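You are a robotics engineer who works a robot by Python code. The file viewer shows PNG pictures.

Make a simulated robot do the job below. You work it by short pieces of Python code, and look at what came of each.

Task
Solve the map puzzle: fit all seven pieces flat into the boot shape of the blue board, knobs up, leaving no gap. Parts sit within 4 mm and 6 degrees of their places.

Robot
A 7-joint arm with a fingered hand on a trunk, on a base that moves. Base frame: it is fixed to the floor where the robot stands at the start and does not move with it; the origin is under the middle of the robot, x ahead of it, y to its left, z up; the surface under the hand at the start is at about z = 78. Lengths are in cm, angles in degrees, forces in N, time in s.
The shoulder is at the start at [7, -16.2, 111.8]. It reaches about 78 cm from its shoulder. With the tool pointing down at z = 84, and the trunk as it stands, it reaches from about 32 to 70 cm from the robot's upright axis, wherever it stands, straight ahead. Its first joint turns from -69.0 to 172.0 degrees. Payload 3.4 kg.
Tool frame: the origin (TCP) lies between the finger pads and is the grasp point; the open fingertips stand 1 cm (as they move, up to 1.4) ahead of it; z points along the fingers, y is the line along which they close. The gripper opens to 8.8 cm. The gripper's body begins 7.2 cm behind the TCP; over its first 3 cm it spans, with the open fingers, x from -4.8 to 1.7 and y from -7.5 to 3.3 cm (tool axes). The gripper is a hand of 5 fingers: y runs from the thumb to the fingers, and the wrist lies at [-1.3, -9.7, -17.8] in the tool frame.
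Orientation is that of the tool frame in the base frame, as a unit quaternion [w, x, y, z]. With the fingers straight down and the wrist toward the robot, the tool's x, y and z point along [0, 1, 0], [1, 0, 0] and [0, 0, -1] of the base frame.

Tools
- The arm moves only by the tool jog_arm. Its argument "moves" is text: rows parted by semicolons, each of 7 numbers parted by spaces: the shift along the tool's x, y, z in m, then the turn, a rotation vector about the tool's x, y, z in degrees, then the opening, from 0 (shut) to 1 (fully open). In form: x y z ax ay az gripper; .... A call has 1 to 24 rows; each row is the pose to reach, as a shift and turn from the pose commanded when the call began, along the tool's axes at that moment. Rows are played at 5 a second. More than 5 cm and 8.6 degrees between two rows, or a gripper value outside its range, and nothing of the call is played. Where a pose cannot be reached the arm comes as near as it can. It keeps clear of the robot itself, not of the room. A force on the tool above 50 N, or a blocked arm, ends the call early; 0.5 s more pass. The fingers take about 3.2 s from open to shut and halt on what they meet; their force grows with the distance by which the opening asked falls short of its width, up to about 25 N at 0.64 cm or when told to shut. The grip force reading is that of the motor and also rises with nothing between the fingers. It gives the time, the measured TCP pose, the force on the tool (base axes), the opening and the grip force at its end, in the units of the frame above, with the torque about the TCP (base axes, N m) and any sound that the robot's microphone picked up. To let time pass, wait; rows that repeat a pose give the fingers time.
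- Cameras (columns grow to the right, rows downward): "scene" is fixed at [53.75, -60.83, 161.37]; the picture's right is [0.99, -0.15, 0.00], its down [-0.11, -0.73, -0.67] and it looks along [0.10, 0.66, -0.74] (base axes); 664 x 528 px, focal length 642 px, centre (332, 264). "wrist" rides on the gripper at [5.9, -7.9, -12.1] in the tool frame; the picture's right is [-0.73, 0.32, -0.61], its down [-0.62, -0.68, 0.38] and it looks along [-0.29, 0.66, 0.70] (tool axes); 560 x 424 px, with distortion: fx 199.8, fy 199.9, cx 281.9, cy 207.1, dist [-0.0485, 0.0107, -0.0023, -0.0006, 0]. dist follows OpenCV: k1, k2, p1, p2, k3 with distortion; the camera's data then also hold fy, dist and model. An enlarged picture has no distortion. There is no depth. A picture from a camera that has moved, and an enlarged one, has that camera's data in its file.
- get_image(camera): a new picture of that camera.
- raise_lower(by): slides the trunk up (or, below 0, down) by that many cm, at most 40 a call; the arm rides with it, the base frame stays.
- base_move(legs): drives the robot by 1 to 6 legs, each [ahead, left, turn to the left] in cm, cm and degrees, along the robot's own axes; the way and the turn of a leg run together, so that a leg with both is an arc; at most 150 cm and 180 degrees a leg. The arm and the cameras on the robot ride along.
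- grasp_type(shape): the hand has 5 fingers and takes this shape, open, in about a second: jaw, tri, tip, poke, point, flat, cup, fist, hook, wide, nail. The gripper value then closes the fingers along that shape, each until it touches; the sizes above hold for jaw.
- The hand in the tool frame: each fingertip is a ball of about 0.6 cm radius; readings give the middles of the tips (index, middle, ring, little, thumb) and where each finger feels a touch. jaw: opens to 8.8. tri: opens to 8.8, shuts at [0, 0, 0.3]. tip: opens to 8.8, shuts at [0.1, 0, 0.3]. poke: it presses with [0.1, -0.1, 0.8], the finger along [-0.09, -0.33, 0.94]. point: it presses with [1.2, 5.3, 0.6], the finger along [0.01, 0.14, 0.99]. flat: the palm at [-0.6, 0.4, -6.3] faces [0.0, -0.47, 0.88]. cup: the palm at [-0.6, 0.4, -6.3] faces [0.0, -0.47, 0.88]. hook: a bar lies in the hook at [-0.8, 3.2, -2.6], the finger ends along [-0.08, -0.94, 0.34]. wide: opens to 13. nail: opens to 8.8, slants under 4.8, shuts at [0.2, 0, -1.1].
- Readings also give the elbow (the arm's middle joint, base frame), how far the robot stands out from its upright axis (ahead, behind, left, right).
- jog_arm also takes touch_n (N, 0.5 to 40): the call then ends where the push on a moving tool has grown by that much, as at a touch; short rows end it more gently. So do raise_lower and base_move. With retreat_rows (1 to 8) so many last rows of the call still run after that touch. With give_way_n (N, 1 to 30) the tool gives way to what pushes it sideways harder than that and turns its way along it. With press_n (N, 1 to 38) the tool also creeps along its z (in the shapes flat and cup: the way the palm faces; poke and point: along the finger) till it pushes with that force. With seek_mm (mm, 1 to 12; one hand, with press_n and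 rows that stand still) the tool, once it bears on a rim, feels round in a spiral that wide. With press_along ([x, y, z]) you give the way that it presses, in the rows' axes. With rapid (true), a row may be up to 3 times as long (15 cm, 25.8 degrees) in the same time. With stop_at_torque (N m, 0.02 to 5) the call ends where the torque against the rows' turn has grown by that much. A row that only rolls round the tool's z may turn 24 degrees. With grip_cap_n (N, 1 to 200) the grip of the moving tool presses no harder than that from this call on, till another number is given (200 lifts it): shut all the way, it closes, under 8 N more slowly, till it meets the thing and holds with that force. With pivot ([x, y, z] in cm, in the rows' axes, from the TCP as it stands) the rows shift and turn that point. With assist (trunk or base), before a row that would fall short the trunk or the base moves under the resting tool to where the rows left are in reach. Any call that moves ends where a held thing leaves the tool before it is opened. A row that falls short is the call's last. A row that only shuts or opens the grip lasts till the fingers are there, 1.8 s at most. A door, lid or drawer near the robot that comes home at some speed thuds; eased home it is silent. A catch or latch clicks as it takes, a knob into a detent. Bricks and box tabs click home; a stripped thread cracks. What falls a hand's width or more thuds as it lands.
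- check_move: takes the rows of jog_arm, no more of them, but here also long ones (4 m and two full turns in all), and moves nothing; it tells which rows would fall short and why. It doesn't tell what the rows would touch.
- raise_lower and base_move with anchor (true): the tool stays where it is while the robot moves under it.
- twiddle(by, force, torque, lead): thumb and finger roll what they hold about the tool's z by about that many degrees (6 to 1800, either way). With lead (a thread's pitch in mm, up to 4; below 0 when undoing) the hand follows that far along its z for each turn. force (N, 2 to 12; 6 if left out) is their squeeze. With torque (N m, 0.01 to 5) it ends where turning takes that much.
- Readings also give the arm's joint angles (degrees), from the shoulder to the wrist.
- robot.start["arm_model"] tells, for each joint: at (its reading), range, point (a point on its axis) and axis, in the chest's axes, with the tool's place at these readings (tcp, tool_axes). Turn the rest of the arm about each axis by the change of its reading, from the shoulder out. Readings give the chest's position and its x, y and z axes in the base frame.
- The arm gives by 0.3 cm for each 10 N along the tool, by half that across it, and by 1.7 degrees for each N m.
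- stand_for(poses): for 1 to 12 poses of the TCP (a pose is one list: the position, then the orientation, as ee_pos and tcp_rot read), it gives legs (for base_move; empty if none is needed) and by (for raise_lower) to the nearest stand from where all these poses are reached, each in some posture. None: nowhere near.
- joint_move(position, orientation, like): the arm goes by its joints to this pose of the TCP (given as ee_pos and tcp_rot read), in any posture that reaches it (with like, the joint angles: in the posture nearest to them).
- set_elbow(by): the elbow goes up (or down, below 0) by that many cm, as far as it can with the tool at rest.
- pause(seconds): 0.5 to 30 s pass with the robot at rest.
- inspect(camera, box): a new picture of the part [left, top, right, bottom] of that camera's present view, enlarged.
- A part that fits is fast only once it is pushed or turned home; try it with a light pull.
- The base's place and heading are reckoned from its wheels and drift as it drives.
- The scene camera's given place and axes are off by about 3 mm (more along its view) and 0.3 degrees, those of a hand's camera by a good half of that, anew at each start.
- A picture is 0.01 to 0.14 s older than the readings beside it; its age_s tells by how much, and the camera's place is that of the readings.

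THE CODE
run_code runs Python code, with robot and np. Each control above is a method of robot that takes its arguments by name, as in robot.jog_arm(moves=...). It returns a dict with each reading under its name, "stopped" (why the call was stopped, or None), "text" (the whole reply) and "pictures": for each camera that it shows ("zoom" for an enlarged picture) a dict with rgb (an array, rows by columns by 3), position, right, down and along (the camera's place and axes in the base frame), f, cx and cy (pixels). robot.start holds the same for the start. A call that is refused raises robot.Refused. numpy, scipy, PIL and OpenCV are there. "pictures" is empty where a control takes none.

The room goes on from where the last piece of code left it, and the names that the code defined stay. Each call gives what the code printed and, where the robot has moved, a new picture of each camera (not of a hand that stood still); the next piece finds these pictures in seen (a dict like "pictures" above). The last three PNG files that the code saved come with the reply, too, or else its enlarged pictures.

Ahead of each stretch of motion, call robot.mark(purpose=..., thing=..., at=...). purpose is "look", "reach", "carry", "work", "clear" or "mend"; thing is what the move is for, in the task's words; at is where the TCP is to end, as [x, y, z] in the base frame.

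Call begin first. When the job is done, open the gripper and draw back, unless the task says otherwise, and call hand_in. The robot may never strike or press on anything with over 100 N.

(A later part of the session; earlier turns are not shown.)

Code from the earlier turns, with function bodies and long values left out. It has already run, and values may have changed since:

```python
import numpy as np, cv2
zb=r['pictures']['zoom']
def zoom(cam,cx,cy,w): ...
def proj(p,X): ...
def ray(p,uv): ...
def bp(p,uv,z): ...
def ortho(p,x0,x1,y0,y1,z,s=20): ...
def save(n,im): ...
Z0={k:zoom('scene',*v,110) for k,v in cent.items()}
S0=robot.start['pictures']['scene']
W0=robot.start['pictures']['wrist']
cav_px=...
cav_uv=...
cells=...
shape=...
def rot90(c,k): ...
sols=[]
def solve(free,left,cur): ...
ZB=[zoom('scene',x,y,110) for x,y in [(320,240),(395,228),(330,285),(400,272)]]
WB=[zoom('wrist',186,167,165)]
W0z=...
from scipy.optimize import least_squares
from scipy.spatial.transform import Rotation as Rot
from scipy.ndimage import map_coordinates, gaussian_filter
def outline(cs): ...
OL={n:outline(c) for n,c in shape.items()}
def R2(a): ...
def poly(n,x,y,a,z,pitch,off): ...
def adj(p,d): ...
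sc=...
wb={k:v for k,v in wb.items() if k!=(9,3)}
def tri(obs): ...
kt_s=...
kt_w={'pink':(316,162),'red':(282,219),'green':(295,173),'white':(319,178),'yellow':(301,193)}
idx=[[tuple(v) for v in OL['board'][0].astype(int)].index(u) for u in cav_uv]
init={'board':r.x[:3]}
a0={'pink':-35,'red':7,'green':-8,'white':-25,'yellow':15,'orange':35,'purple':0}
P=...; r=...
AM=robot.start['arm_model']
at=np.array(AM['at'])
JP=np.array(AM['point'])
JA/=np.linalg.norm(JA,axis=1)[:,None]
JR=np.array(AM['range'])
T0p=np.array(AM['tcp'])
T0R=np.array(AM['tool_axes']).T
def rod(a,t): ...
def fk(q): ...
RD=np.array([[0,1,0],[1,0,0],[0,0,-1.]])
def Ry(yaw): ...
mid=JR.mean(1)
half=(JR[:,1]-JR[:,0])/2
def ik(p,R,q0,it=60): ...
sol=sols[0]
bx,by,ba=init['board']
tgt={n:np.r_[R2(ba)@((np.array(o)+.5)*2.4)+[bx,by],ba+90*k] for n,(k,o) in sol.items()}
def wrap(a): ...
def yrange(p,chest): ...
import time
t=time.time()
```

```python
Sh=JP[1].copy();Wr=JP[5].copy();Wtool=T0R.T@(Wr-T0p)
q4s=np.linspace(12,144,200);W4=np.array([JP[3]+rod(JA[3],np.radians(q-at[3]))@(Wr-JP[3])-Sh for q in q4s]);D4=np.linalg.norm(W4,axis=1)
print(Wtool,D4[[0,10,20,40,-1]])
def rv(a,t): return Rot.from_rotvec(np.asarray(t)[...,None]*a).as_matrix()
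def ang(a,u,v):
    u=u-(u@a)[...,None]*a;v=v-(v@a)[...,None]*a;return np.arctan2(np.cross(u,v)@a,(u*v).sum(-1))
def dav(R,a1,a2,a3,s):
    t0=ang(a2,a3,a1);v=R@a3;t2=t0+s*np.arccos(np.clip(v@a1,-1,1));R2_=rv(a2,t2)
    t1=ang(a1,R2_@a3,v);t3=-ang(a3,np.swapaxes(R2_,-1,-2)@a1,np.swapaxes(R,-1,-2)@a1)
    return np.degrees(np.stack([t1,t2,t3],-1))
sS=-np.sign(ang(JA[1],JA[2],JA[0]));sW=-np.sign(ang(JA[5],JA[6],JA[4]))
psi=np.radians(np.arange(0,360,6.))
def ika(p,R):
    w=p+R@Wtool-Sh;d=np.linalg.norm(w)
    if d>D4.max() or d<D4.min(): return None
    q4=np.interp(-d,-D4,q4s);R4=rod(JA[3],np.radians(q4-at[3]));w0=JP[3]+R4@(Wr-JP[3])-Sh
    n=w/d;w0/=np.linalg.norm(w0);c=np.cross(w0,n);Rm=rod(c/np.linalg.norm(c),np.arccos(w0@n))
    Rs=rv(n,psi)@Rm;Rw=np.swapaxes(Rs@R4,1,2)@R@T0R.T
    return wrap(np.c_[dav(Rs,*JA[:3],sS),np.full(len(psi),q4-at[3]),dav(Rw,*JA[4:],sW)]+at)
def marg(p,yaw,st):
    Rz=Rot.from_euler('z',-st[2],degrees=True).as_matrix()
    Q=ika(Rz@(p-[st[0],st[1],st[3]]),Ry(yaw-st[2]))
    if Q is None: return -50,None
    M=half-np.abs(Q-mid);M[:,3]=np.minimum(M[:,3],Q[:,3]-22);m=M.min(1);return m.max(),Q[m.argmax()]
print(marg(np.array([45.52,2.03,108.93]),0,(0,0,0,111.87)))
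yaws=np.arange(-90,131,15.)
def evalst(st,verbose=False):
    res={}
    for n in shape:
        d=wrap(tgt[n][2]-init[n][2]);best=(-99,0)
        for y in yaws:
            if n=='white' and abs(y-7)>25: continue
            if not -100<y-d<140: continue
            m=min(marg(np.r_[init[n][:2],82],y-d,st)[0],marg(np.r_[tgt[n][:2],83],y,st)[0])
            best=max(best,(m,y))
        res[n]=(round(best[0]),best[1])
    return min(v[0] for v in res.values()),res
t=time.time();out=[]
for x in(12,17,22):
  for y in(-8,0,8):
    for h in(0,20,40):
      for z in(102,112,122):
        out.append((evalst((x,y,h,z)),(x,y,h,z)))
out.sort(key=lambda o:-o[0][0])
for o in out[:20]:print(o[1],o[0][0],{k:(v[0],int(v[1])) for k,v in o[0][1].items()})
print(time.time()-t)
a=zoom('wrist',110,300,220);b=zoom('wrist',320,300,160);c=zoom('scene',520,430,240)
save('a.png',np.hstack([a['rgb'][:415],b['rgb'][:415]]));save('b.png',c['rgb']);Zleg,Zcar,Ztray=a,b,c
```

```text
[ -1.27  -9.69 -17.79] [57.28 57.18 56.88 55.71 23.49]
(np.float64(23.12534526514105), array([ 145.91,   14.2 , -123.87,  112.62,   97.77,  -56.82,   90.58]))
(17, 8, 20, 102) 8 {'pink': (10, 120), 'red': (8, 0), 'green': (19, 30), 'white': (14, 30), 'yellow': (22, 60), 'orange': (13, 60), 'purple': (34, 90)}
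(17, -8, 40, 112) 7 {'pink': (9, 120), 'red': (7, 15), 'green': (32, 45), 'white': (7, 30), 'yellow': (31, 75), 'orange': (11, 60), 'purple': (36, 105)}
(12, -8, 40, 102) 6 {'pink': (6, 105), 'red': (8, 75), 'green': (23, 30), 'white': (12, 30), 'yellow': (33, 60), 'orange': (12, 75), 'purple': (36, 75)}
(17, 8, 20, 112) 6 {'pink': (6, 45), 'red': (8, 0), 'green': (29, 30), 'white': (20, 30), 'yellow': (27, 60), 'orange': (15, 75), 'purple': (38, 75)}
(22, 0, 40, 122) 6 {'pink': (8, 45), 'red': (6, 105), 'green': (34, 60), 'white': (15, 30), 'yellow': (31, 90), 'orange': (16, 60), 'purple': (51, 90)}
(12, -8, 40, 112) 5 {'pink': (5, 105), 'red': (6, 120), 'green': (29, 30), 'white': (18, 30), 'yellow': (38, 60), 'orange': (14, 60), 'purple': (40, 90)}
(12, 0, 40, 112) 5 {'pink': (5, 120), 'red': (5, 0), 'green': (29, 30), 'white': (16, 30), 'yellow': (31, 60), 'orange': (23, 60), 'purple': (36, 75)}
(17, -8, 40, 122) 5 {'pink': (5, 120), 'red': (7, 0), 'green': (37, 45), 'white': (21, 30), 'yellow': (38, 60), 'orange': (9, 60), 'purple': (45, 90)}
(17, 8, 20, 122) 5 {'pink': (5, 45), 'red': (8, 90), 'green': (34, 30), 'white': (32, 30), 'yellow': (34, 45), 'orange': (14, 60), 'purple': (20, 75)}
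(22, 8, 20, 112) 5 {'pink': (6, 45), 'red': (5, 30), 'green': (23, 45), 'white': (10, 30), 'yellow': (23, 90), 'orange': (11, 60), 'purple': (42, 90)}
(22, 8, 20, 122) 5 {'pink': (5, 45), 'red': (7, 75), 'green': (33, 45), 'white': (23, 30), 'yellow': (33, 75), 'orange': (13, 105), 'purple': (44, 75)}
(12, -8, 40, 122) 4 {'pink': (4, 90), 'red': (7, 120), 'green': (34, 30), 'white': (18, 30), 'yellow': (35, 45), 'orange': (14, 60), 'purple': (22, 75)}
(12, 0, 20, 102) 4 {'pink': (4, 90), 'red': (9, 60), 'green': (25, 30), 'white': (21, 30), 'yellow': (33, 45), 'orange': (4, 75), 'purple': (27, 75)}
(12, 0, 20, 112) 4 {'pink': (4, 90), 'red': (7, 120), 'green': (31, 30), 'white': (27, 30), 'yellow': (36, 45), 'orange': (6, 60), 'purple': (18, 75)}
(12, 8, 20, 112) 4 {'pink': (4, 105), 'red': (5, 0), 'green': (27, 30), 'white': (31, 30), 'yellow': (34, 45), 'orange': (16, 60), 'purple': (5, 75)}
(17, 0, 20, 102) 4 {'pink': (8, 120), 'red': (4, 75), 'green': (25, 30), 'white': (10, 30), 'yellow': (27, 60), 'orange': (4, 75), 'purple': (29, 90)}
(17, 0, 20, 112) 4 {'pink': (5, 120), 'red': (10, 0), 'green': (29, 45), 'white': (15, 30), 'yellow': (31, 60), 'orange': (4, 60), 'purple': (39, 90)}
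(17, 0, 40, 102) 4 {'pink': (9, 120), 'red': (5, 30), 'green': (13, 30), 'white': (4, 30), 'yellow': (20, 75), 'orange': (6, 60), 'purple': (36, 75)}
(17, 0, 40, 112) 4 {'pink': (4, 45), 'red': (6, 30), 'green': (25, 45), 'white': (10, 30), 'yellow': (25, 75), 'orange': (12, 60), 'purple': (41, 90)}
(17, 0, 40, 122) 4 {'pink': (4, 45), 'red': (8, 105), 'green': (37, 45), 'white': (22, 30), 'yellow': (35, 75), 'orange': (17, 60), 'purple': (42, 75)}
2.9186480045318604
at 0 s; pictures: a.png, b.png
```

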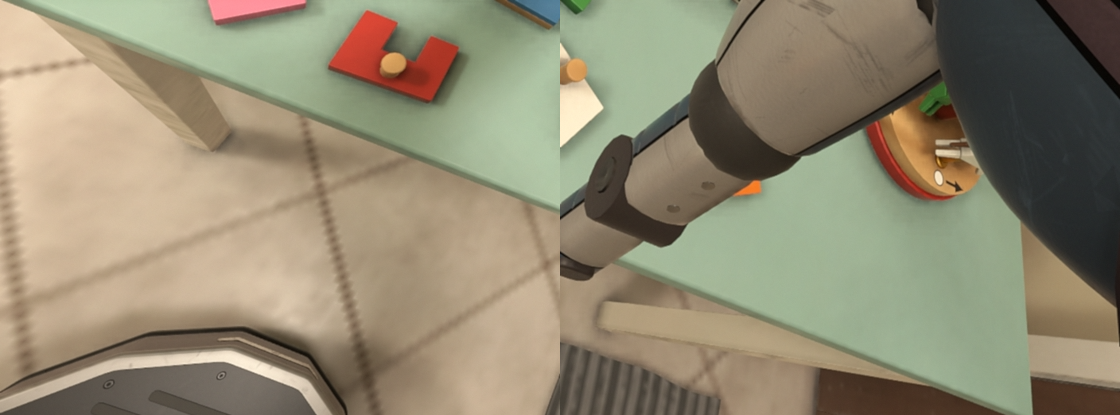

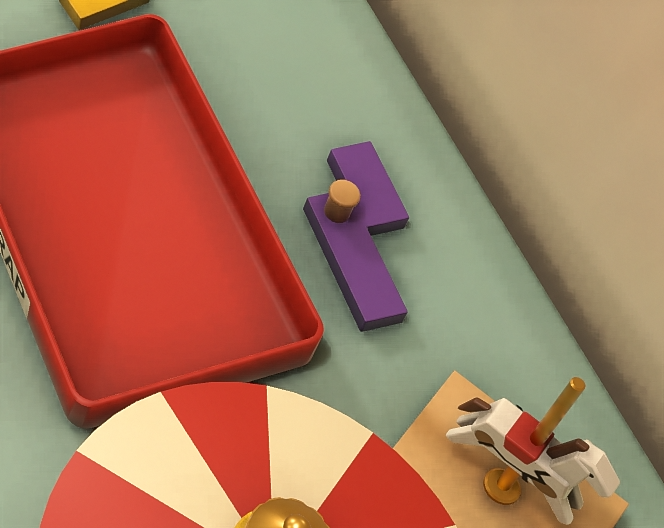

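```python
print('leg',bp(Zleg,np.array([212,152.]),0),bp(Zcar,np.array([42,315.]),0))
t=time.time();out=[]
yaws=np.arange(-30,131,10.)
for x in(8,12,16,20):
  for y in(0,5,10,15,20):
    for h in(0,15,30,45):
      for z in(104,112,120):
        out.append((evalst((x,y,h,z)),(x,y,h,z)))
out.sort(key=lambda o:-o[0][0])
for o in out[:20]:print(o[1],o[0][0],{k:(v[0],int(v[1])) for k,v in o[0][1].items()})
print(time.time()-t)
def table(st):
    for n in shape:
        d=wrap(tgt[n][2]-init[n][2])
        print(n,round(d),' '.join('%d:(%d,%d)'%(y,marg(np.r_[init[n][:2],82],y-d,st)[0],marg(np.r_[tgt[n][:2],83],y,st)[0]) for y in range(-15,136,15)))
table(out[0][1])
```

```text
leg [43.33 27.44 -0.  ] [ 56.71 -58.38   0.  ]
(16, 0, 30, 104) 7 {'pink': (13, 120), 'red': (7, 0), 'green': (25, 30), 'white': (9, 30), 'yellow': (26, 70), 'orange': (12, 60), 'purple': (33, 90)}
(16, 0, 30, 112) 7 {'pink': (7, 130), 'red': (7, 10), 'green': (29, 40), 'white': (14, 30), 'yellow': (31, 70), 'orange': (13, 60), 'purple': (40, 90)}
(16, 5, 30, 104) 7 {'pink': (7, 120), 'red': (7, 20), 'green': (21, 30), 'white': (12, 30), 'yellow': (24, 70), 'orange': (14, 60), 'purple': (36, 70)}
(16, 10, 15, 104) 7 {'pink': (7, 110), 'red': (8, -10), 'green': (25, 20), 'white': (20, 30), 'yellow': (28, 60), 'orange': (14, 80), 'purple': (33, 80)}
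(12, 0, 30, 112) 6 {'pink': (9, 110), 'red': (6, -10), 'green': (29, 30), 'white': (23, 30), 'yellow': (34, 60), 'orange': (15, 80), 'purple': (30, 80)}
(12, 5, 45, 120) 6 {'pink': (6, 40), 'red': (6, -10), 'green': (33, 30), 'white': (18, 0), 'yellow': (33, 50), 'orange': (31, 60), 'purple': (14, 70)}
(16, 5, 15, 104) 6 {'pink': (8, 110), 'red': (6, -10), 'green': (26, 30), 'white': (17, 30), 'yellow': (30, 60), 'orange': (9, 90), 'purple': (35, 90)}
(16, 5, 15, 112) 6 {'pink': (6, 120), 'red': (9, 0), 'green': (30, 30), 'white': (22, 30), 'yellow': (34, 60), 'orange': (8, 100), 'purple': (33, 80)}
(20, 0, 30, 112) 6 {'pink': (6, 40), 'red': (9, 40), 'green': (28, 50), 'white': (6, 30), 'yellow': (26, 90), 'orange': (9, 60), 'purple': (40, 100)}
(20, 0, 30, 120) 6 {'pink': (6, 40), 'red': (6, 100), 'green': (34, 50), 'white': (16, 30), 'yellow': (34, 80), 'orange': (10, 60), 'purple': (48, 90)}
(20, 5, 15, 104) 6 {'pink': (7, 130), 'red': (10, -10), 'green': (27, 30), 'white': (8, 30), 'yellow': (24, 80), 'orange': (6, 60), 'purple': (34, 100)}
(20, 15, 0, 104) 6 {'pink': (6, 120), 'red': (11, -10), 'green': (26, 20), 'white': (23, 30), 'yellow': (27, 60), 'orange': (10, 100), 'purple': (30, 70)}
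(20, 20, 0, 112) 6 {'pink': (6, 40), 'red': (8, -10), 'green': (26, 20), 'white': (30, 20), 'yellow': (28, 50), 'orange': (16, 100), 'purple': (7, 60)}
(8, 0, 30, 104) 5 {'pink': (5, 90), 'red': (7, 60), 'green': (25, 20), 'white': (27, 30), 'yellow': (31, 40), 'orange': (15, 60), 'purple': (8, 80)}
(12, 0, 30, 104) 5 {'pink': (11, 110), 'red': (5, -10), 'green': (25, 30), 'white': (18, 30), 'yellow': (31, 60), 'orange': (16, 70), 'purple': (36, 80)}
(12, 0, 45, 120) 5 {'pink': (5, 40), 'red': (6, 130), 'green': (35, 30), 'white': (21, 20), 'yellow': (35, 50), 'orange': (26, 60), 'purple': (23, 70)}
(12, 5, 15, 104) 5 {'pink': (7, 100), 'red': (5, 70), 'green': (26, 20), 'white': (26, 30), 'yellow': (34, 40), 'orange': (8, 70), 'purple': (14, 80)}
(12, 5, 30, 104) 5 {'pink': (8, 110), 'red': (5, 0), 'green': (22, 20), 'white': (14, 30), 'yellow': (30, 60), 'orange': (21, 60), 'purple': (32, 70)}
(16, 0, 30, 120) 5 {'pink': (5, 120), 'red': (6, 0), 'green': (36, 40), 'white': (24, 30), 'yellow': (36, 60), 'orange': (13, 60), 'purple': (37, 80)}
(16, 5, 30, 112) 5 {'pink': (5, 50), 'red': (7, 10), 'green': (28, 30), 'white': (16, 30), 'yellow': (28, 70), 'orange': (19, 60), 'purple': (40, 90)}
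10.904488325119019
pink 132 -15:(3,11) 0:(0,16) 15:(0,21) 30:(-1,28) 45:(-2,32) 60:(0,37) 75:(4,36) 90:(7,32) 105:(9,23) 120:(13,13) 135:(12,0)
red 85 -15:(6,7) 0:(6,8) 15:(5,12) 30:(1,13) 45:(-1,14) 60:(-6,18) 75:(-50,23) 90:(-50,29) 105:(-50,35) 120:(-50,29) 135:(-50,22)
green -75 -15:(15,9) 0:(21,13) 15:(28,18) 30:(26,24) 45:(20,30) 60:(13,36) 75:(7,39) 90:(2,35) 105:(0,30) 120:(0,21) 135:(4,12)
white -61 -15:(-50,13) 0:(-50,17) 15:(2,22) 30:(8,28) 45:(13,35) 60:(14,38) 75:(10,38) 90:(8,32) 105:(6,20) 120:(8,-7) 135:(3,-50)
yellow -9 -15:(17,5) 0:(23,7) 15:(30,12) 30:(34,16) 45:(38,18) 60:(35,22) 75:(26,28) 90:(15,34) 105:(3,30) 120:(-15,24) 135:(-50,18)
orange 156 -15:(13,12) 0:(18,16) 15:(16,21) 30:(14,27) 45:(13,35) 60:(12,37) 75:(6,38) 90:(1,32) 105:(-50,20) 120:(-50,3) 135:(-50,-50)
purple 93 -15:(-50,9) 0:(2,13) 15:(22,19) 30:(28,25) 45:(28,30) 60:(28,37) 75:(30,38) 90:(32,37) 105:(36,29) 120:(36,18) 135:(29,7)
at 0 s; pictures: none, as the robot has not moved
```

```python
def elbows(Q):
    d=np.radians(Q-at);return (rv(JA[0],d[:,0])@rv(JA[1],d[:,1])@rv(JA[2],d[:,2]))@(JP[3]-Sh)+Sh
def marg(p,yaw,st):
    Rz=Rot.from_euler('z',-st[2],degrees=True).as_matrix()
    Q=ika(Rz@(p-[st[0],st[1],st[3]]),Ry(yaw-st[2]))
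    if Q is None: return -50,None,None
    M=half-np.abs(Q-mid);M[:,3]=np.minimum(M[:,3],Q[:,3]-22);m=M.min(1);E=elbows(Q)
    m=np.where((np.hypot(E[:,0],E[:,1])>26)&(E[:,2]+st[3]>100),m,-49)
    return m.max(),Q[m.argmax()],E[m.argmax()]
t=time.time();out=[]
yaws=np.arange(-30,131,10.)
for x in(0,4,8,12,16,20):
  for y in(-10,0,10,20,30):
    for h in(0,15,30,45):
      for z in(104,112,120):
        if np.hypot(x-43,y-27)<33: continue
        out.append((evalst((x,y,h,z)),(x,y,h,z)))
for grp in [('pink',),('red',),('orange',),('pink','red'),('pink','red','yellow','green'),('orange','purple','white'),list(shape)]:
    print(grp)
    out.sort(key=lambda o:-min(o[0][1][g][0] for g in grp))
    for o in out[:6]:print('  ',o[1],{k:(v[0],int(v[1])) for k,v in o[0][1].items()})
print(time.time()-t)
```

```text
('pink',)
   (0, 30, 45, 112) {'pink': (16, 40), 'red': (25, -10), 'green': (21, -30), 'white': (13, -10), 'yellow': (-50, 130), 'orange': (-50, 130), 'purple': (-50, 130)}
   (0, 30, 45, 104) {'pink': (14, 50), 'red': (20, -10), 'green': (17, -30), 'white': (7, -10), 'yellow': (-50, 130), 'orange': (-50, 130), 'purple': (-50, 130)}
   (4, 30, 45, 112) {'pink': (13, 40), 'red': (16, -10), 'green': (22, -30), 'white': (12, -10), 'yellow': (10, -30), 'orange': (22, 60), 'purple': (-50, 130)}
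   (16, 0, 30, 104) {'pink': (13, 120), 'red': (7, 0), 'green': (25, 30), 'white': (9, 30), 'yellow': (26, 70), 'orange': (12, 60), 'purple': (33, 90)}
   (4, 30, 45, 104) {'pink': (12, 50), 'red': (11, -10), 'green': (15, -30), 'white': (6, -10), 'yellow': (21, -30), 'orange': (22, 60), 'purple': (-50, 130)}
   (4, 30, 45, 120) {'pink': (12, 40), 'red': (21, 0), 'green': (23, -30), 'white': (18, -10), 'yellow': (-50, 130), 'orange': (-3, 60), 'purple': (-50, 130)}
('red',)
   (0, 30, 45, 112) {'pink': (16, 40), 'red': (25, -10), 'green': (21, -30), 'white': (13, -10), 'yellow': (-50, 130), 'orange': (-50, 130), 'purple': (-50, 130)}
   (0, 30, 45, 120) {'pink': (-50, 130), 'red': (24, -10), 'green': (3, -30), 'white': (16, -10), 'yellow': (-50, 130), 'orange': (-50, 130), 'purple': (-50, 130)}
   (0, 30, 30, 120) {'pink': (-50, 130), 'red': (22, 70), 'green': (10, -30), 'white': (18, -10), 'yellow': (-50, 130), 'orange': (-50, 130), 'purple': (-50, 130)}
   (4, 30, 45, 120) {'pink': (12, 40), 'red': (21, 0), 'green': (23, -30), 'white': (18, -10), 'yellow': (-50, 130), 'orange': (-3, 60), 'purple': (-50, 130)}
   (0, 30, 45, 104) {'pink': (14, 50), 'red': (20, -10), 'green': (17, -30), 'white': (7, -10), 'yellow': (-50, 130), 'orange': (-50, 130), 'purple': (-50, 130)}
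   (0, 20, 30, 120) {'pink': (-2, 40), 'red': (20, 90), 'green': (29, -20), 'white': (7, 0), 'yellow': (-50, 130), 'orange': (-50, 130), 'purple': (-50, 130)}
('orange',)
   (8, 20, 30, 112) {'pink': (3, 40), 'red': (3, 130), 'green': (24, 0), 'white': (18, 10), 'yellow': (29, 10), 'orange': (39, 60), 'purple': (-50, 130)}
   (8, 10, 45, 112) {'pink': (2, 50), 'red': (-1, -10), 'green': (17, 0), 'white': (10, 30), 'yellow': (27, 40), 'orange': (38, 60), 'purple': (-50, 130)}
   (8, 20, 45, 112) {'pink': (-2, 40), 'red': (9, -10), 'green': (24, -10), 'white': (8, -10), 'yellow': (24, -30), 'orange': (36, 60), 'purple': (-50, 130)}
   (8, 30, 30, 112) {'pink': (-3, 40), 'red': (10, -10), 'green': (20, -20), 'white': (22, -10), 'yellow': (25, -20), 'orange': (35, 60), 'purple': (-50, 130)}
   (8, 10, 45, 104) {'pink': (0, 100), 'red': (-3, -10), 'green': (18, 20), 'white': (11, 20), 'yellow': (22, 30), 'orange': (35, 60), 'purple': (-50, 130)}
   (8, 10, 45, 120) {'pink': (5, 40), 'red': (8, 130), 'green': (29, 20), 'white': (18, -10), 'yellow': (34, 20), 'orange': (34, 60), 'purple': (-50, 130)}
('pink', 'red')
   (0, 30, 45, 112) {'pink': (16, 40), 'red': (25, -10), 'green': (21, -30), 'white': (13, -10), 'yellow': (-50, 130), 'orange': (-50, 130), 'purple': (-50, 130)}
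   (0, 30, 45, 104) {'pink': (14, 50), 'red': (20, -10), 'green': (17, -30), 'white': (7, -10), 'yellow': (-50, 130), 'orange': (-50, 130), 'purple': (-50, 130)}
   (4, 30, 45, 112) {'pink': (13, 40), 'red': (16, -10), 'green': (22, -30), 'white': (12, -10), 'yellow': (10, -30), 'orange': (22, 60), 'purple': (-50, 130)}
   (4, 30, 45, 120) {'pink': (12, 40), 'red': (21, 0), 'green': (23, -30), 'white': (18, -10), 'yellow': (-50, 130), 'orange': (-3, 60), 'purple': (-50, 130)}
   (4, 30, 45, 104) {'pink': (12, 50), 'red': (11, -10), 'green': (15, -30), 'white': (6, -10), 'yellow': (21, -30), 'orange': (22, 60), 'purple': (-50, 130)}
   (8, 30, 45, 120) {'pink': (9, 40), 'red': (18, -10), 'green': (23, -30), 'white': (13, -10), 'yellow': (20, -30), 'orange': (27, 60), 'purple': (-50, 130)}
('pink', 'red', 'yellow', 'green')
   (4, 30, 45, 104) {'pink': (12, 50), 'red': (11, -10), 'green': (15, -30), 'white': (6, -10), 'yellow': (21, -30), 'orange': (22, 60), 'purple': (-50, 130)}
   (4, 30, 45, 112) {'pink': (13, 40), 'red': (16, -10), 'green': (22, -30), 'white': (12, -10), 'yellow': (10, -30), 'orange': (22, 60), 'purple': (-50, 130)}
   (8, 30, 45, 120) {'pink': (9, 40), 'red': (18, -10), 'green': (23, -30), 'white': (13, -10), 'yellow': (20, -30), 'orange': (27, 60), 'purple': (-50, 130)}
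   (8, 30, 45, 112) {'pink': (10, 40), 'red': (8, -10), 'green': (21, -30), 'white': (9, -10), 'yellow': (30, -30), 'orange': (31, 60), 'purple': (-50, 130)}
   (20, -10, 45, 112) {'pink': (9, 130), 'red': (8, 30), 'green': (30, 50), 'white': (0, 30), 'yellow': (29, 90), 'orange': (5, 60), 'purple': (36, 110)}
   (8, 20, 0, 104) {'pink': (9, 60), 'red': (8, 30), 'green': (23, 0), 'white': (27, 10), 'yellow': (17, -20), 'orange': (-50, 130), 'purple': (-50, 130)}
('orange', 'purple', 'white')
   (12, 0, 45, 120) {'pink': (5, 40), 'red': (6, 130), 'green': (35, 30), 'white': (21, 20), 'yellow': (35, 50), 'orange': (26, 60), 'purple': (23, 70)}
   (16, 0, 45, 120) {'pink': (5, 40), 'red': (4, 10), 'green': (36, 40), 'white': (18, 20), 'yellow': (32, 70), 'orange': (22, 60), 'purple': (43, 70)}
   (12, -10, 45, 112) {'pink': (6, 110), 'red': (7, 130), 'green': (32, 40), 'white': (17, 30), 'yellow': (37, 60), 'orange': (16, 60), 'purple': (40, 90)}
   (12, -10, 45, 120) {'pink': (4, 100), 'red': (11, 130), 'green': (37, 40), 'white': (24, 30), 'yellow': (38, 50), 'orange': (16, 60), 'purple': (31, 80)}
   (12, 0, 30, 112) {'pink': (9, 110), 'red': (6, -10), 'green': (29, 30), 'white': (23, 30), 'yellow': (34, 60), 'orange': (15, 80), 'purple': (30, 80)}
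   (20, 0, 45, 120) {'pink': (8, 40), 'red': (4, 20), 'green': (32, 60), 'white': (15, 30), 'yellow': (29, 90), 'orange': (16, 60), 'purple': (46, 80)}
['pink', 'red', 'green', 'white', 'yellow', 'orange', 'purple']
   (16, 0, 30, 112) {'pink': (7, 130), 'red': (7, 10), 'green': (29, 40), 'white': (14, 30), 'yellow': (31, 70), 'orange': (13, 60), 'purple': (40, 90)}
   (16, 0, 30, 104) {'pink': (13, 120), 'red': (7, 0), 'green': (25, 30), 'white': (9, 30), 'yellow': (26, 70), 'orange': (12, 60), 'purple': (33, 90)}
   (12, -10, 45, 112) {'pink': (6, 110), 'red': (7, 130), 'green': (32, 40), 'white': (17, 30), 'yellow': (37, 60), 'orange': (16, 60), 'purple': (40, 90)}
   (12, 0, 30, 112) {'pink': (9, 110), 'red': (6, -10), 'green': (29, 30), 'white': (23, 30), 'yellow': (34, 60), 'orange': (15, 80), 'purple': (30, 80)}
   (16, -10, 45, 120) {'pink': (6, 120), 'red': (7, -10), 'green': (38, 50), 'white': (19, 30), 'yellow': (39, 70), 'orange': (12, 60), 'purple': (46, 90)}
   (20, 0, 30, 120) {'pink': (6, 40), 'red': (6, 10), 'green': (34, 50), 'white': (16, 30), 'yellow': (34, 80), 'orange': (10, 60), 'purple': (48, 90)}
11.757699012756348
at 0 s; pictures: none, as the robot has not moved
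```

```python
def row(p,st,ys): return ' '.join('%d:%d'%(y,marg(p,y,st)[0]) for y in ys)
for st in [(0,0,0,112),(0,0,0,104),(4,0,0,112),(4,10,0,112),(4,20,0,112),(4,20,0,104),(0,15,20,112),(14,0,35,112),(18,5,25,112),(20,0,35,112)]:
    print(st)
    for n in ['red','pink']:
        print('  ',n,'pick ',row(np.r_[init[n][:2],81],st,range(-100,30,10)))
        print('  ',n,'place',row(np.r_[tgt[n][:2],82],st,range(-10,141,10)))
for st,n,y in [((0,0,0,112),'red',-30),((0,0,0,112),'pink',-10),((14,0,35,112),'red',-75),((14,0,35,112),'red',40),((14,0,35,112),'pink',-15)]:
    print(n,y,marg(np.r_[init[n][:2],81],y,st))
for st,n,y in [((0,0,0,112),'red',50),((14,0,35,112),'red',10),((14,0,35,112),'red',125),((14,0,35,112),'pink',115)]:
    print(n,y,marg(np.r_[tgt[n][:2],82],y,st))
```

```text
(0, 0, 0, 112)
   red pick  -100:-13 -90:-9 -80:-5 -70:-2 -60:0 -50:2 -40:5 -30:7 -20:10 -10:15 0:17 10:21 20:25
   red place -10:14 0:18 10:21 20:23 30:24 40:24 50:21 60:11 70:-50 80:-50 90:-50 100:-50 110:-50 120:-50 130:-50 140:-50
   pink pick  -100:-50 -90:-50 -80:-50 -70:-50 -60:-50 -50:-50 -40:-10 -30:-5 -20:-1 -10:2 0:7 10:10 20:14
   pink place -10:-50 0:-50 10:-50 20:-50 30:-50 40:-50 50:-50 60:-50 70:-50 80:-50 90:-50 100:-50 110:-50 120:-50 130:-50 140:-50
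(0, 0, 0, 104)
   red pick  -100:-12 -90:-9 -80:-5 -70:-2 -60:0 -50:3 -40:6 -30:8 -20:12 -10:16 0:18 10:22 20:25
   red place -10:15 0:19 10:22 20:25 30:27 40:27 50:26 60:21 70:9 80:-50 90:-50 100:-50 110:-50 120:-50 130:-50 140:-50
   pink pick  -100:-50 -90:-50 -80:-50 -70:-50 -60:-50 -50:-15 -40:-9 -30:-5 -20:-1 -10:3 0:7 10:11 20:14
   pink place -10:-50 0:-50 10:-50 20:-50 30:-50 40:-50 50:-50 60:-50 70:-50 80:-50 90:-50 100:-50 110:-50 120:-50 130:-50 140:-50
(4, 0, 0, 112)
   red pick  -100:-8 -90:-6 -80:-3 -70:-2 -60:0 -50:2 -40:4 -30:6 -20:8 -10:11 0:15 10:17 20:20
   red place -10:17 0:20 10:24 20:28 30:30 40:31 50:31 60:30 70:28 80:19 90:1 100:-50 110:-50 120:-50 130:-50 140:-50
   pink pick  -100:-50 -90:-50 -80:-50 -70:-50 -60:-21 -50:-13 -40:-8 -30:-5 -20:-1 -10:1 0:5 10:9 20:14
   pink place -10:-50 0:-50 10:-50 20:-50 30:-50 40:-50 50:-50 60:-50 70:-50 80:-50 90:-50 100:-50 110:-50 120:-50 130:-50 140:-50
(4, 10, 0, 112)
   red pick  -100:0 -90:1 -80:4 -70:5 -60:7 -50:8 -40:7 -30:9 -20:9 -10:11 0:12 10:15 20:20
   red place -10:22 0:25 10:30 20:35 30:38 40:42 50:43 60:42 70:39 80:32 90:22 100:7 110:-50 120:-50 130:-50 140:-50
   pink pick  -100:-11 -90:-8 -80:-6 -70:-3 -60:-1 -50:1 -40:3 -30:5 -20:9 -10:13 0:16 10:19 20:22
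   pink place -10:-50 0:-50 10:-50 20:-50 30:-50 40:-50 50:-50 60:-50 70:-50 80:-50 90:-50 100:-50 110:-50 120:-50 130:-50 140:-50
(4, 20, 0, 112)
   red pick  -100:-2 -90:0 -80:1 -70:4 -60:4 -50:6 -40:4 -30:6 -20:6 -10:9 0:14 10:17 20:18
   red place -10:23 0:29 10:33 20:38 30:40 40:42 50:44 60:40 70:36 80:27 90:19 100:9 110:-50 120:-50 130:-50 140:-50
   pink pick  -100:1 -90:2 -80:5 -70:5 -60:6 -50:8 -40:8 -30:10 -20:10 -10:13 0:15 10:18 20:22
   pink place -10:13 0:15 10:14 20:9 30:-3 40:-50 50:-50 60:-50 70:-50 80:-50 90:-50 100:-50 110:-50 120:-50 130:-50 140:-50
(4, 20, 0, 104)
   red pick  -100:1 -90:4 -80:5 -70:4 -60:7 -50:6 -40:7 -30:8 -20:10 -10:11 0:11 10:11 20:13
   red place -10:22 0:25 10:31 20:33 30:37 40:39 50:38 60:38 70:32 80:25 90:17 100:7 110:-3 120:-50 130:-50 140:-50
   pink pick  -100:0 -90:1 -80:5 -70:6 -60:8 -50:10 -40:10 -30:12 -20:13 -10:14 0:17 10:20 20:23
   pink place -10:22 0:24 10:23 20:20 30:13 40:0 50:-50 60:-50 70:-50 80:-50 90:-50 100:-50 110:-50 120:-50 130:-50 140:-50
(0, 15, 20, 112)
   red pick  -100:-5 -90:-3 -80:0 -70:1 -60:2 -50:0 -40:2 -30:2 -20:5 -10:6 0:10 10:15 20:16
   red place -10:23 0:26 10:32 20:36 30:42 40:44 50:44 60:44 70:39 80:31 90:23 100:14 110:3 120:-50 130:-50 140:-50
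   pink pick  -100:0 -90:0 -80:2 -70:2 -60:4 -50:5 -40:5 -30:7 -20:7 -10:9 0:13 10:16 20:20
   pink place -10:19 0:21 10:20 20:17 30:10 40:-50 50:-50 60:-50 70:-50 80:-50 90:-50 100:-50 110:-50 120:-50 130:-50 140:-50
(14, 0, 35, 112)
   red pick  -100:7 -90:7 -80:7 -70:6 -60:6 -50:5 -40:4 -30:1 -20:0 -10:-2 0:-4 10:-50 20:-50
   red place -10:4 0:7 10:9 20:13 30:19 40:20 50:22 60:25 70:28 80:32 90:36 100:40 110:38 120:32 130:26 140:21
   pink pick  -100:2 -90:0 -80:0 -70:-2 -60:-3 -50:-2 -40:0 -30:0 -20:3 -10:5 0:6 10:7 20:7
   pink place -10:15 0:17 10:22 20:28 30:31 40:38 50:43 60:45 70:44 80:44 90:37 100:30 110:22 120:13 130:2 140:-50
(18, 5, 25, 112)
   red pick  -100:8 -90:8 -80:8 -70:8 -60:7 -50:5 -40:4 -30:3 -20:1 -10:-50 0:-50 10:-50 20:-50
   red place -10:4 0:5 10:7 20:11 30:12 40:13 50:15 60:18 70:21 80:25 90:29 100:33 110:37 120:34 130:28 140:23
   pink pick  -100:5 -90:5 -80:4 -70:1 -60:0 -50:-2 -40:-6 -30:-5 -20:-1 -10:0 0:3 10:6 20:6
   pink place -10:14 0:17 10:20 20:25 30:31 40:34 50:40 60:43 70:43 80:44 90:38 100:33 110:27 120:19 130:11 140:4
(20, 0, 35, 112)
   red pick  -100:11 -90:9 -80:8 -70:8 -60:8 -50:7 -40:5 -30:4 -20:4 -10:0 0:-50 10:-50 20:-50
   red place -10:2 0:1 10:4 20:7 30:8 40:8 50:10 60:12 70:15 80:18 90:22 100:26 110:30 120:34 130:33 140:27
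   pink pick  -100:5 -90:5 -80:5 -70:3 -60:1 -50:-1 -40:-3 -30:-4 -20:-4 -10:-1 0:1 10:4 20:5
   pink place -10:11 0:12 10:15 20:22 30:26 40:31 50:36 60:41 70:44 80:43 90:43 100:38 110:32 120:26 130:19 140:12
red -30 (np.float64(7.811361730911784), array([ 101.32,  -15.19, -132.44,   85.2 ,   75.53,  -70.34,  136.83]), array([36.  , -5.92,  3.88]))
pink -10 (np.float64(2.6317226540993204), array([  80.29,  -19.44, -107.47,   61.88,   50.63,  -78.37,  102.59]), array([34.62, -3.21, -5.58]))
red -75 (np.float64(7.0378169990894435), array([ 106.61,    8.84, -139.96,  117.03,  104.1 ,  -73.95, -158.07]), array([ 37.08, -18.98,   6.75]))
red 40 (-50, None, None)
pink -15 (np.float64(4.679741967231848), array([ 109.16,   -3.36, -140.73,  114.44,   75.99,  -71.21,  167.32]), array([ 36.69, -12.44,   8.04]))
red 50 (np.float64(21.347399937630144), array([  85.23,   -1.29, -115.32,   43.35,  113.62,  -32.86,  -12.42]), array([ 37.56, -12.78,  -3.74]))
red 10 (np.float64(9.722909478535158), array([ 101.68,   46.65, -133.64,  124.13,   37.75,  -71.28,  120.99]), array([ 29.57, -37.11,   2.72]))
red 125 (np.float64(30.59832593716567), array([  88.4 ,   57.06, -112.57,   91.39,  128.39,  -50.4 ,  -77.01]), array([ 25.91, -40.56,  -1.57]))
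pink 115 (np.float64(17.81046955747911), array([  85.5 ,   38.68, -113.8 ,   48.62,  146.19,  -62.06,  -90.15]), array([ 32.52, -33.33,  -3.12]))
at 0 s; pictures: none, as the robot has not moved
```

```python
last=robot.start
def Rq(q): return Rot.from_quat([q[1],q[2],q[3],q[0]]).as_matrix()
def pose(r=None):
    r=r or last;return np.array(r['ee_pos'],float),Rq(r['tcp_rot'])
def yawof(R): return np.degrees(np.arctan2(R[1,1],R[0,1]))
def rows(L,base=None):
    p0,R0=base or pose();s=[]
    for p,R,g in L:
        d=R0.T@(np.array(p)-p0)/100;w=np.degrees(Rot.from_matrix(R0.T@R).as_rotvec())
        s.append('%.5f %.5f %.5f %.3f %.3f %.3f %.3f'%(*d,*w,g))
    return '; '.join(s)
def virt(p,yaw,st):
    Rz=Rot.from_euler('z',-st[2],degrees=True).as_matrix()
    return Rz@(np.array(p)-[st[0],st[1],st[3]-111.9]),Ry(yaw-st[2]),.5
def chk(L): 
    r=robot.check_move(moves=rows(L));print(r['text'])
def seq(n,y,stp,stq):
    d=wrap(tgt[n][2]-init[n][2]);a=init[n][:2];b=tgt[n][:2]
    L=[virt([*a,88],y,stp),virt([*a,80],y,stp),virt([*a,86],y,stp)]
    if stq: L+=[virt([*(a+b)/2,87],y+d/2,stq),virt([*b,86],y+d,stq),virt([*b,81],y+d,stq),virt([*b,87],y+d,stq)]
    return L
A=(0,0,0,111.9)
for y in(-25,-32,-40): print('red',y);chk(seq('red',y,A,A))
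for y in(-5,-10,-15,-20): print('pink',y);chk(seq('red',-32,A,A)+seq('pink',y,A,None))
for B in[(14,0,35,111.9),(17,2,35,111.9),(18,5,25,111.9)]:
  for y in(118,124,130): print(B,y);chk([virt([60,18,88],40,B),virt([70,16,88],90,B),virt([74.4,14.1,86],y,B),virt([74.4,14.1,81],y,B)])
```

```text
red -25
every row is in reach
fingertips at the last pose, as now bent (base frame): [[64.9, 14.7, 86.8], [66.1, 14.1, 86.7], [67.3, 13.4, 87.0], [68.4, 12.6, 88.6], [60.4, 5.9, 86.9]]
red -32
every row is in reach
fingertips at the last pose, as now bent (base frame): [[65.4, 14.4, 86.8], [66.6, 13.7, 86.7], [67.7, 12.8, 87.0], [68.6, 11.9, 88.6], [59.8, 6.2, 86.9]]
red -40
every row is in reach
fingertips at the last pose, as now bent (base frame): [[66.0, 14.0, 86.8], [67.0, 13.1, 86.7], [68.0, 12.1, 87.0], [68.8, 11.1, 88.6], [59.3, 6.7, 86.9]]
pink -5
every row is in reach
fingertips at the last pose, as now bent (base frame): [[55.3, 20.8, 85.8], [55.3, 19.4, 85.7], [55.1, 18.0, 86.0], [54.8, 16.8, 87.6], [45.4, 21.2, 85.9]]
pink -10
every row is in reach
fingertips at the last pose, as now bent (base frame): [[55.3, 20.4, 85.8], [55.1, 19.0, 85.7], [54.9, 17.6, 86.0], [54.4, 16.4, 87.6], [45.4, 21.7, 85.9]]
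pink -15
every row is in reach
fingertips at the last pose, as now bent (base frame): [[55.2, 20.0, 85.8], [55.0, 18.6, 85.7], [54.6, 17.3, 86.0], [54.1, 16.1, 87.6], [45.5, 22.1, 85.9]]
pink -20
would fall short: row 9, 10 (row 9: joint 2, 6 at its end (1 is at the shoulder); short by 6.0 cm and 0.0 degrees; the last pose is in reach with the trunk moved by -5.0 cm; with assist the robot looks for a place from which the rows are in reach)
fingertips at the last pose, as now bent (base frame): [[55.1, 19.6, 85.8], [54.7, 18.2, 85.7], [54.3, 16.9, 86.0], [53.6, 15.8, 87.6], [45.7, 22.5, 85.9]]
(14, 0, 35, 111.9) 118
every row is in reach
fingertips at the last pose, as now bent (base frame): [[57.6, -18.2, 80.9], [59.0, -18.3, 80.8], [60.4, -18.4, 81.1], [61.7, -18.8, 82.7], [56.9, -28.1, 81.0]]
(14, 0, 35, 111.9) 124
every row is in reach
fingertips at the last pose, as now bent (base frame): [[57.1, -18.2, 80.9], [58.5, -18.1, 80.8], [59.9, -18.2, 81.1], [61.2, -18.4, 82.7], [57.4, -28.1, 81.0]]
(14, 0, 35, 111.9) 130
every row is in reach
fingertips at the last pose, as now bent (base frame): [[56.6, -18.3, 80.9], [58.0, -18.1, 80.8], [59.4, -17.9, 81.1], [60.7, -18.0, 82.7], [57.9, -28.1, 81.0]]
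(17, 2, 35, 111.9) 118
every row is in reach
fingertips at the last pose, as now bent (base frame): [[54.0, -18.1, 80.9], [55.4, -18.2, 80.8], [56.8, -18.3, 81.1], [58.1, -18.7, 82.7], [53.3, -28.0, 81.0]]
(17, 2, 35, 111.9) 124
every row is in reach
fingertips at the last pose, as now bent (base frame): [[53.5, -18.1, 80.9], [54.9, -18.0, 80.8], [56.3, -18.1, 81.1], [57.6, -18.3, 82.7], [53.8, -28.0, 81.0]]
(17, 2, 35, 111.9) 130
every row is in reach
fingertips at the last pose, as now bent (base frame): [[53.0, -18.2, 80.9], [54.4, -18.0, 80.8], [55.8, -17.8, 81.1], [57.1, -17.9, 82.7], [54.3, -28.0, 81.0]]
(18, 5, 25, 111.9) 118
every row is in reach
fingertips at the last pose, as now bent (base frame): [[54.2, -10.7, 80.9], [55.6, -10.6, 80.8], [57.0, -10.5, 81.1], [58.3, -10.6, 82.7], [55.2, -20.6, 81.0]]
(18, 5, 25, 111.9) 124
every row is in reach
fingertips at the last pose, as now bent (base frame): [[53.7, -10.8, 80.9], [55.1, -10.5, 80.8], [56.4, -10.3, 81.1], [57.8, -10.3, 82.7], [55.7, -20.5, 81.0]]
(18, 5, 25, 111.9) 130
every row is in reach
fingertips at the last pose, as now bent (base frame): [[53.2, -11.0, 80.9], [54.5, -10.5, 80.8], [55.9, -10.2, 81.1], [57.2, -10.0, 82.7], [56.2, -20.4, 81.0]]
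at 0 s; pictures: scene, wrist
```

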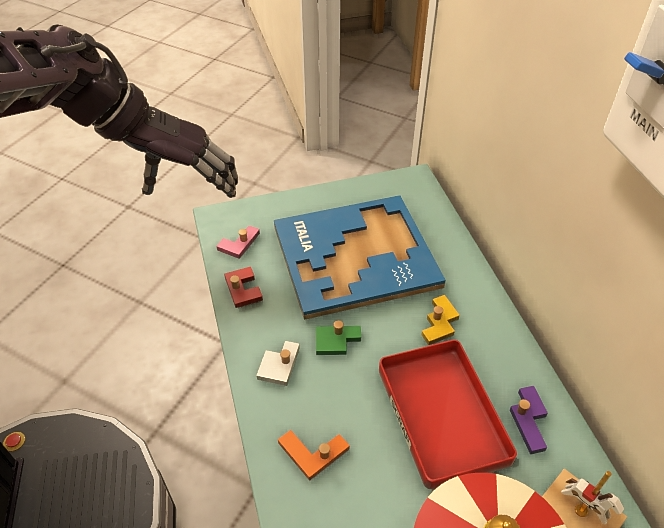

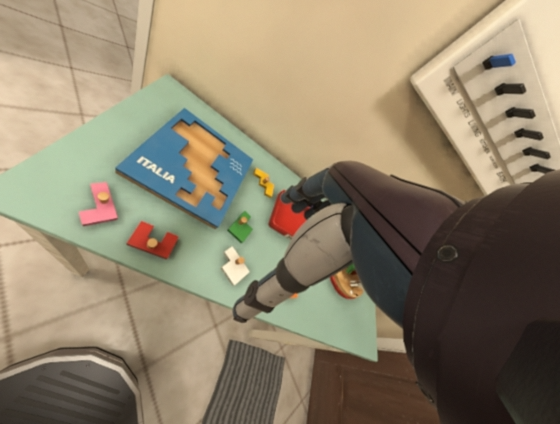

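```python
PITCH=2.4
def hue_ok(n,c):
    h,s,v=cv2.cvtColor(np.uint8([[np.clip(c,0,255)]]),cv2.COLOR_RGB2HSV)[0,0].astype(float);h*=2;s/=255
    H={'board':(205,20,.25,1),'pink':(352,14,.25,.68),'red':(4,12,.55,1),'green':(112,25,.4,1),'white':(35,25,0,.33),'yellow':(42,9,.7,1),'orange':(22,8,.68,1),'purple':(295,30,.25,1)}[n]
    return abs(wrap(h-H[0]))<H[1] and H[2]<=s<=H[3] and v>35
def edges(p,n,P,w=.25,step=.25,thr=3.0):
    """P: 3D top outline (ccw). returns (edge index,t,u,v)"""
    im=gaussian_filter(p['rgb'].astype(float),(.8,.8,0));Hh,Ww=im.shape[:2];out=[]
    sg=-1 if n=='board' else 1
    for i in range(len(P)):
        a,b=P[i],P[(i+1)%len(P)];L=np.linalg.norm(b-a);d=(b-a)/L;no=np.array([d[1],-d[0],0])*sg
        for s in np.arange(.3,L-.29,step):
            X=a+d*s
            if (X-p['position'])@p['along']<2: continue
            u=proj(p,X);tg=proj(p,X+d*.05)-u;tg/=np.linalg.norm(tg);nn=np.array([tg[1],-tg[0]]);k=(proj(p,X+no*.1)-u)@nn/.1
            if k<0:nn=-nn;k=-k
            wp=max(3,w*k);ss=np.arange(-wp-2,wp+2.01,.5)
            pts=u+ss[:,None,None]*nn+np.array([-1.5,0,1.5])[None,:,None]*tg-.5
            if pts.min()<1 or pts[...,0].max()>Ww-2 or pts[...,1].max()>Hh-2:continue
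            C=np.stack([map_coordinates(im[...,c],[pts[...,1],pts[...,0]],order=1).mean(1) for c in range(3)],1)
            if not hue_ok(n,C[:3].mean(0)):continue
            G=np.r_[0,0,np.linalg.norm(C[4:]-C[:-4],axis=1)/2,0,0]
            th=max(thr,.28*G.max())
            js=[j for j in range(3,len(G)-3) if G[j]>th and G[j]>=G[j-1] and G[j]>G[j+1]]
            if not js:continue
            j=js[0];dj=.5*(G[j-1]-G[j+1])/(G[j-1]-2*G[j]+G[j+1])
            out.append([i,s/L,*(u+(ss[j]+dj*.5)*nn)])
    return np.array(out).reshape(-1,4)
def eres(p,P,E):
    """distance (cm, across the view) of the seen edge points from the model's edges"""
    i=E[:,0].astype(int);a=P[i];b=P[(i+1)%len(P)];r=ray(p,E[:,2:]);c=np.cross(r,b-a);c/=np.linalg.norm(c,axis=1)[:,None]
    return ((a-p['position'])*c).sum(1)
def draw(p,Ps,Es=()):
    im=p['rgb'].copy()
    for P in Ps: cv2.polylines(im,[np.round((proj(p,P)-.5)*16).astype(np.int32)],True,(0,255,255),1,cv2.LINE_AA,4)
    for E in Es:
        for e in E: cv2.circle(im,(int(e[2]),int(e[3])),1,(255,0,255),-1)
    return im
OFF={n:-.08 for n in shape};OFF['board']=0.
def fit2(pics,n,q,z,ws=(.5,.25,.15),free=False):
    q=np.r_[q[:3],PITCH,OFF[n]] if free else np.array(q[:3],float)
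    mk=lambda q:poly(n,q[0],q[1],q[2],z,*(q[3:] if free else(PITCH,OFF[n])))
    for w in ws:
        Es=[edges(p,n,mk(q),w) for p in pics]
        r=least_squares(lambda q:np.concatenate([eres(p,mk(q),E) for p,E in zip(pics,Es)]),q,loss='cauchy',f_scale=w/8);q=r.x
    return q,Es,np.median(np.abs(r.fun)),mk(q)
np.set_printoptions(precision=3)
OBS=[]  # (camera kind, view id, picture, object, edge points)
q,Es,e,P=fit2(ZB,'board',init['board'],79.8,ws=(.2,.12),free=True);print('board',q,e,[len(E) for E in Es]);ims=[draw(ZB[2],[P],[Es[2]])]
OBS+=[('s',0,p,'board',E) for p,E in zip(ZB,Es)]
for n in shape:
    q,Es,e,P=fit2([Z0[n]],n,init[n],79,ws=(.2,.12),free=True);print(n,q,e,len(Es[0]));OBS.append(('s',0,Z0[n],n,Es[0]));ims.append(draw(Z0[n],[P],Es))
WB=[WB[0]]+[zoom('wrist',x,y,94) for x,y in[(198,148),(200,185)]]
q,Es,e,P=fit2(WB[1:],'board',init['board']+[.7,.2,0],80,free=True);print('board',q,e,[len(E) for E in Es]);imw=[draw(WB[2],[P],[Es[1]])]
OBS+=[('w',0,p,'board',E) for p,E in zip(WB[1:],Es)]
for n in W0z:
    k=bp(W0z[n],np.array(kt_w[n]),80.8)
    q,Es,e,P=fit2([W0z[n]],n,[k[0],k[1],init[n][2]],78.8,ws=(.3,.15),free=True);print(n,q,e,len(Es[0]));OBS.append(('w',0,W0z[n],n,Es[0]));imw.append(draw(W0z[n],[P],Es))
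def grid(L,c):
    h=max(i.shape[0] for i in L);w=max(i.shape[1] for i in L);r=-(-len(L)//c);G=np.zeros((h*r,w*c,3),np.uint8)
    for k,i in enumerate(L):G[k//c*h:k//c*h+i.shape[0],k%c*w:k%c*w+i.shape[1]]=i
    return G
save('a.png',grid(ims[:3]+imw[:3],3))
```

```text
board [59.981  3.861  7.33   2.411  0.017] 0.004691982118785631 [187, 181, 180, 115]
pink [ 50.232  20.784 -34.991   2.402  -0.066] 0.0034487759723873523 73
red [48.254  9.994 12.039  2.417 -0.113] 0.00786770078271104 97
green [63.816 -1.826 -7.325  2.39  -0.065] 0.005808159690239734 77
white [ 55.011  -5.959 -22.369   2.399  -0.055] 0.0030487724424190787 81
yellow [79.902 -1.362 15.896  2.4   -0.056] 0.003234444563521066 90
orange [ 58.666 -21.9    31.065   2.408  -0.063] 0.0017508955217238054 96
purple [ 87.509 -19.56    4.38    2.402  -0.058] 0.0019737618256172595 93
board [60.513  4.136  7.405  2.408  0.014] 0.007058605952156682 [215, 224]
pink [ 50.772  21.402 -34.903   2.417  -0.067] 0.003793561445208482 82
red [48.833 10.53  12.063  2.415 -0.051] 0.00958512954280799 94
green [64.408 -1.392 -7.368  2.421 -0.063] 0.003995469752527292 82
white [ 55.613  -5.53  -22.179   2.43   -0.061] 0.002677327687177211 77
yellow [80.642 -0.91  16.05   2.416 -0.05 ] 0.0031516687130075383 90
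at 0 s; pictures: a.png
```

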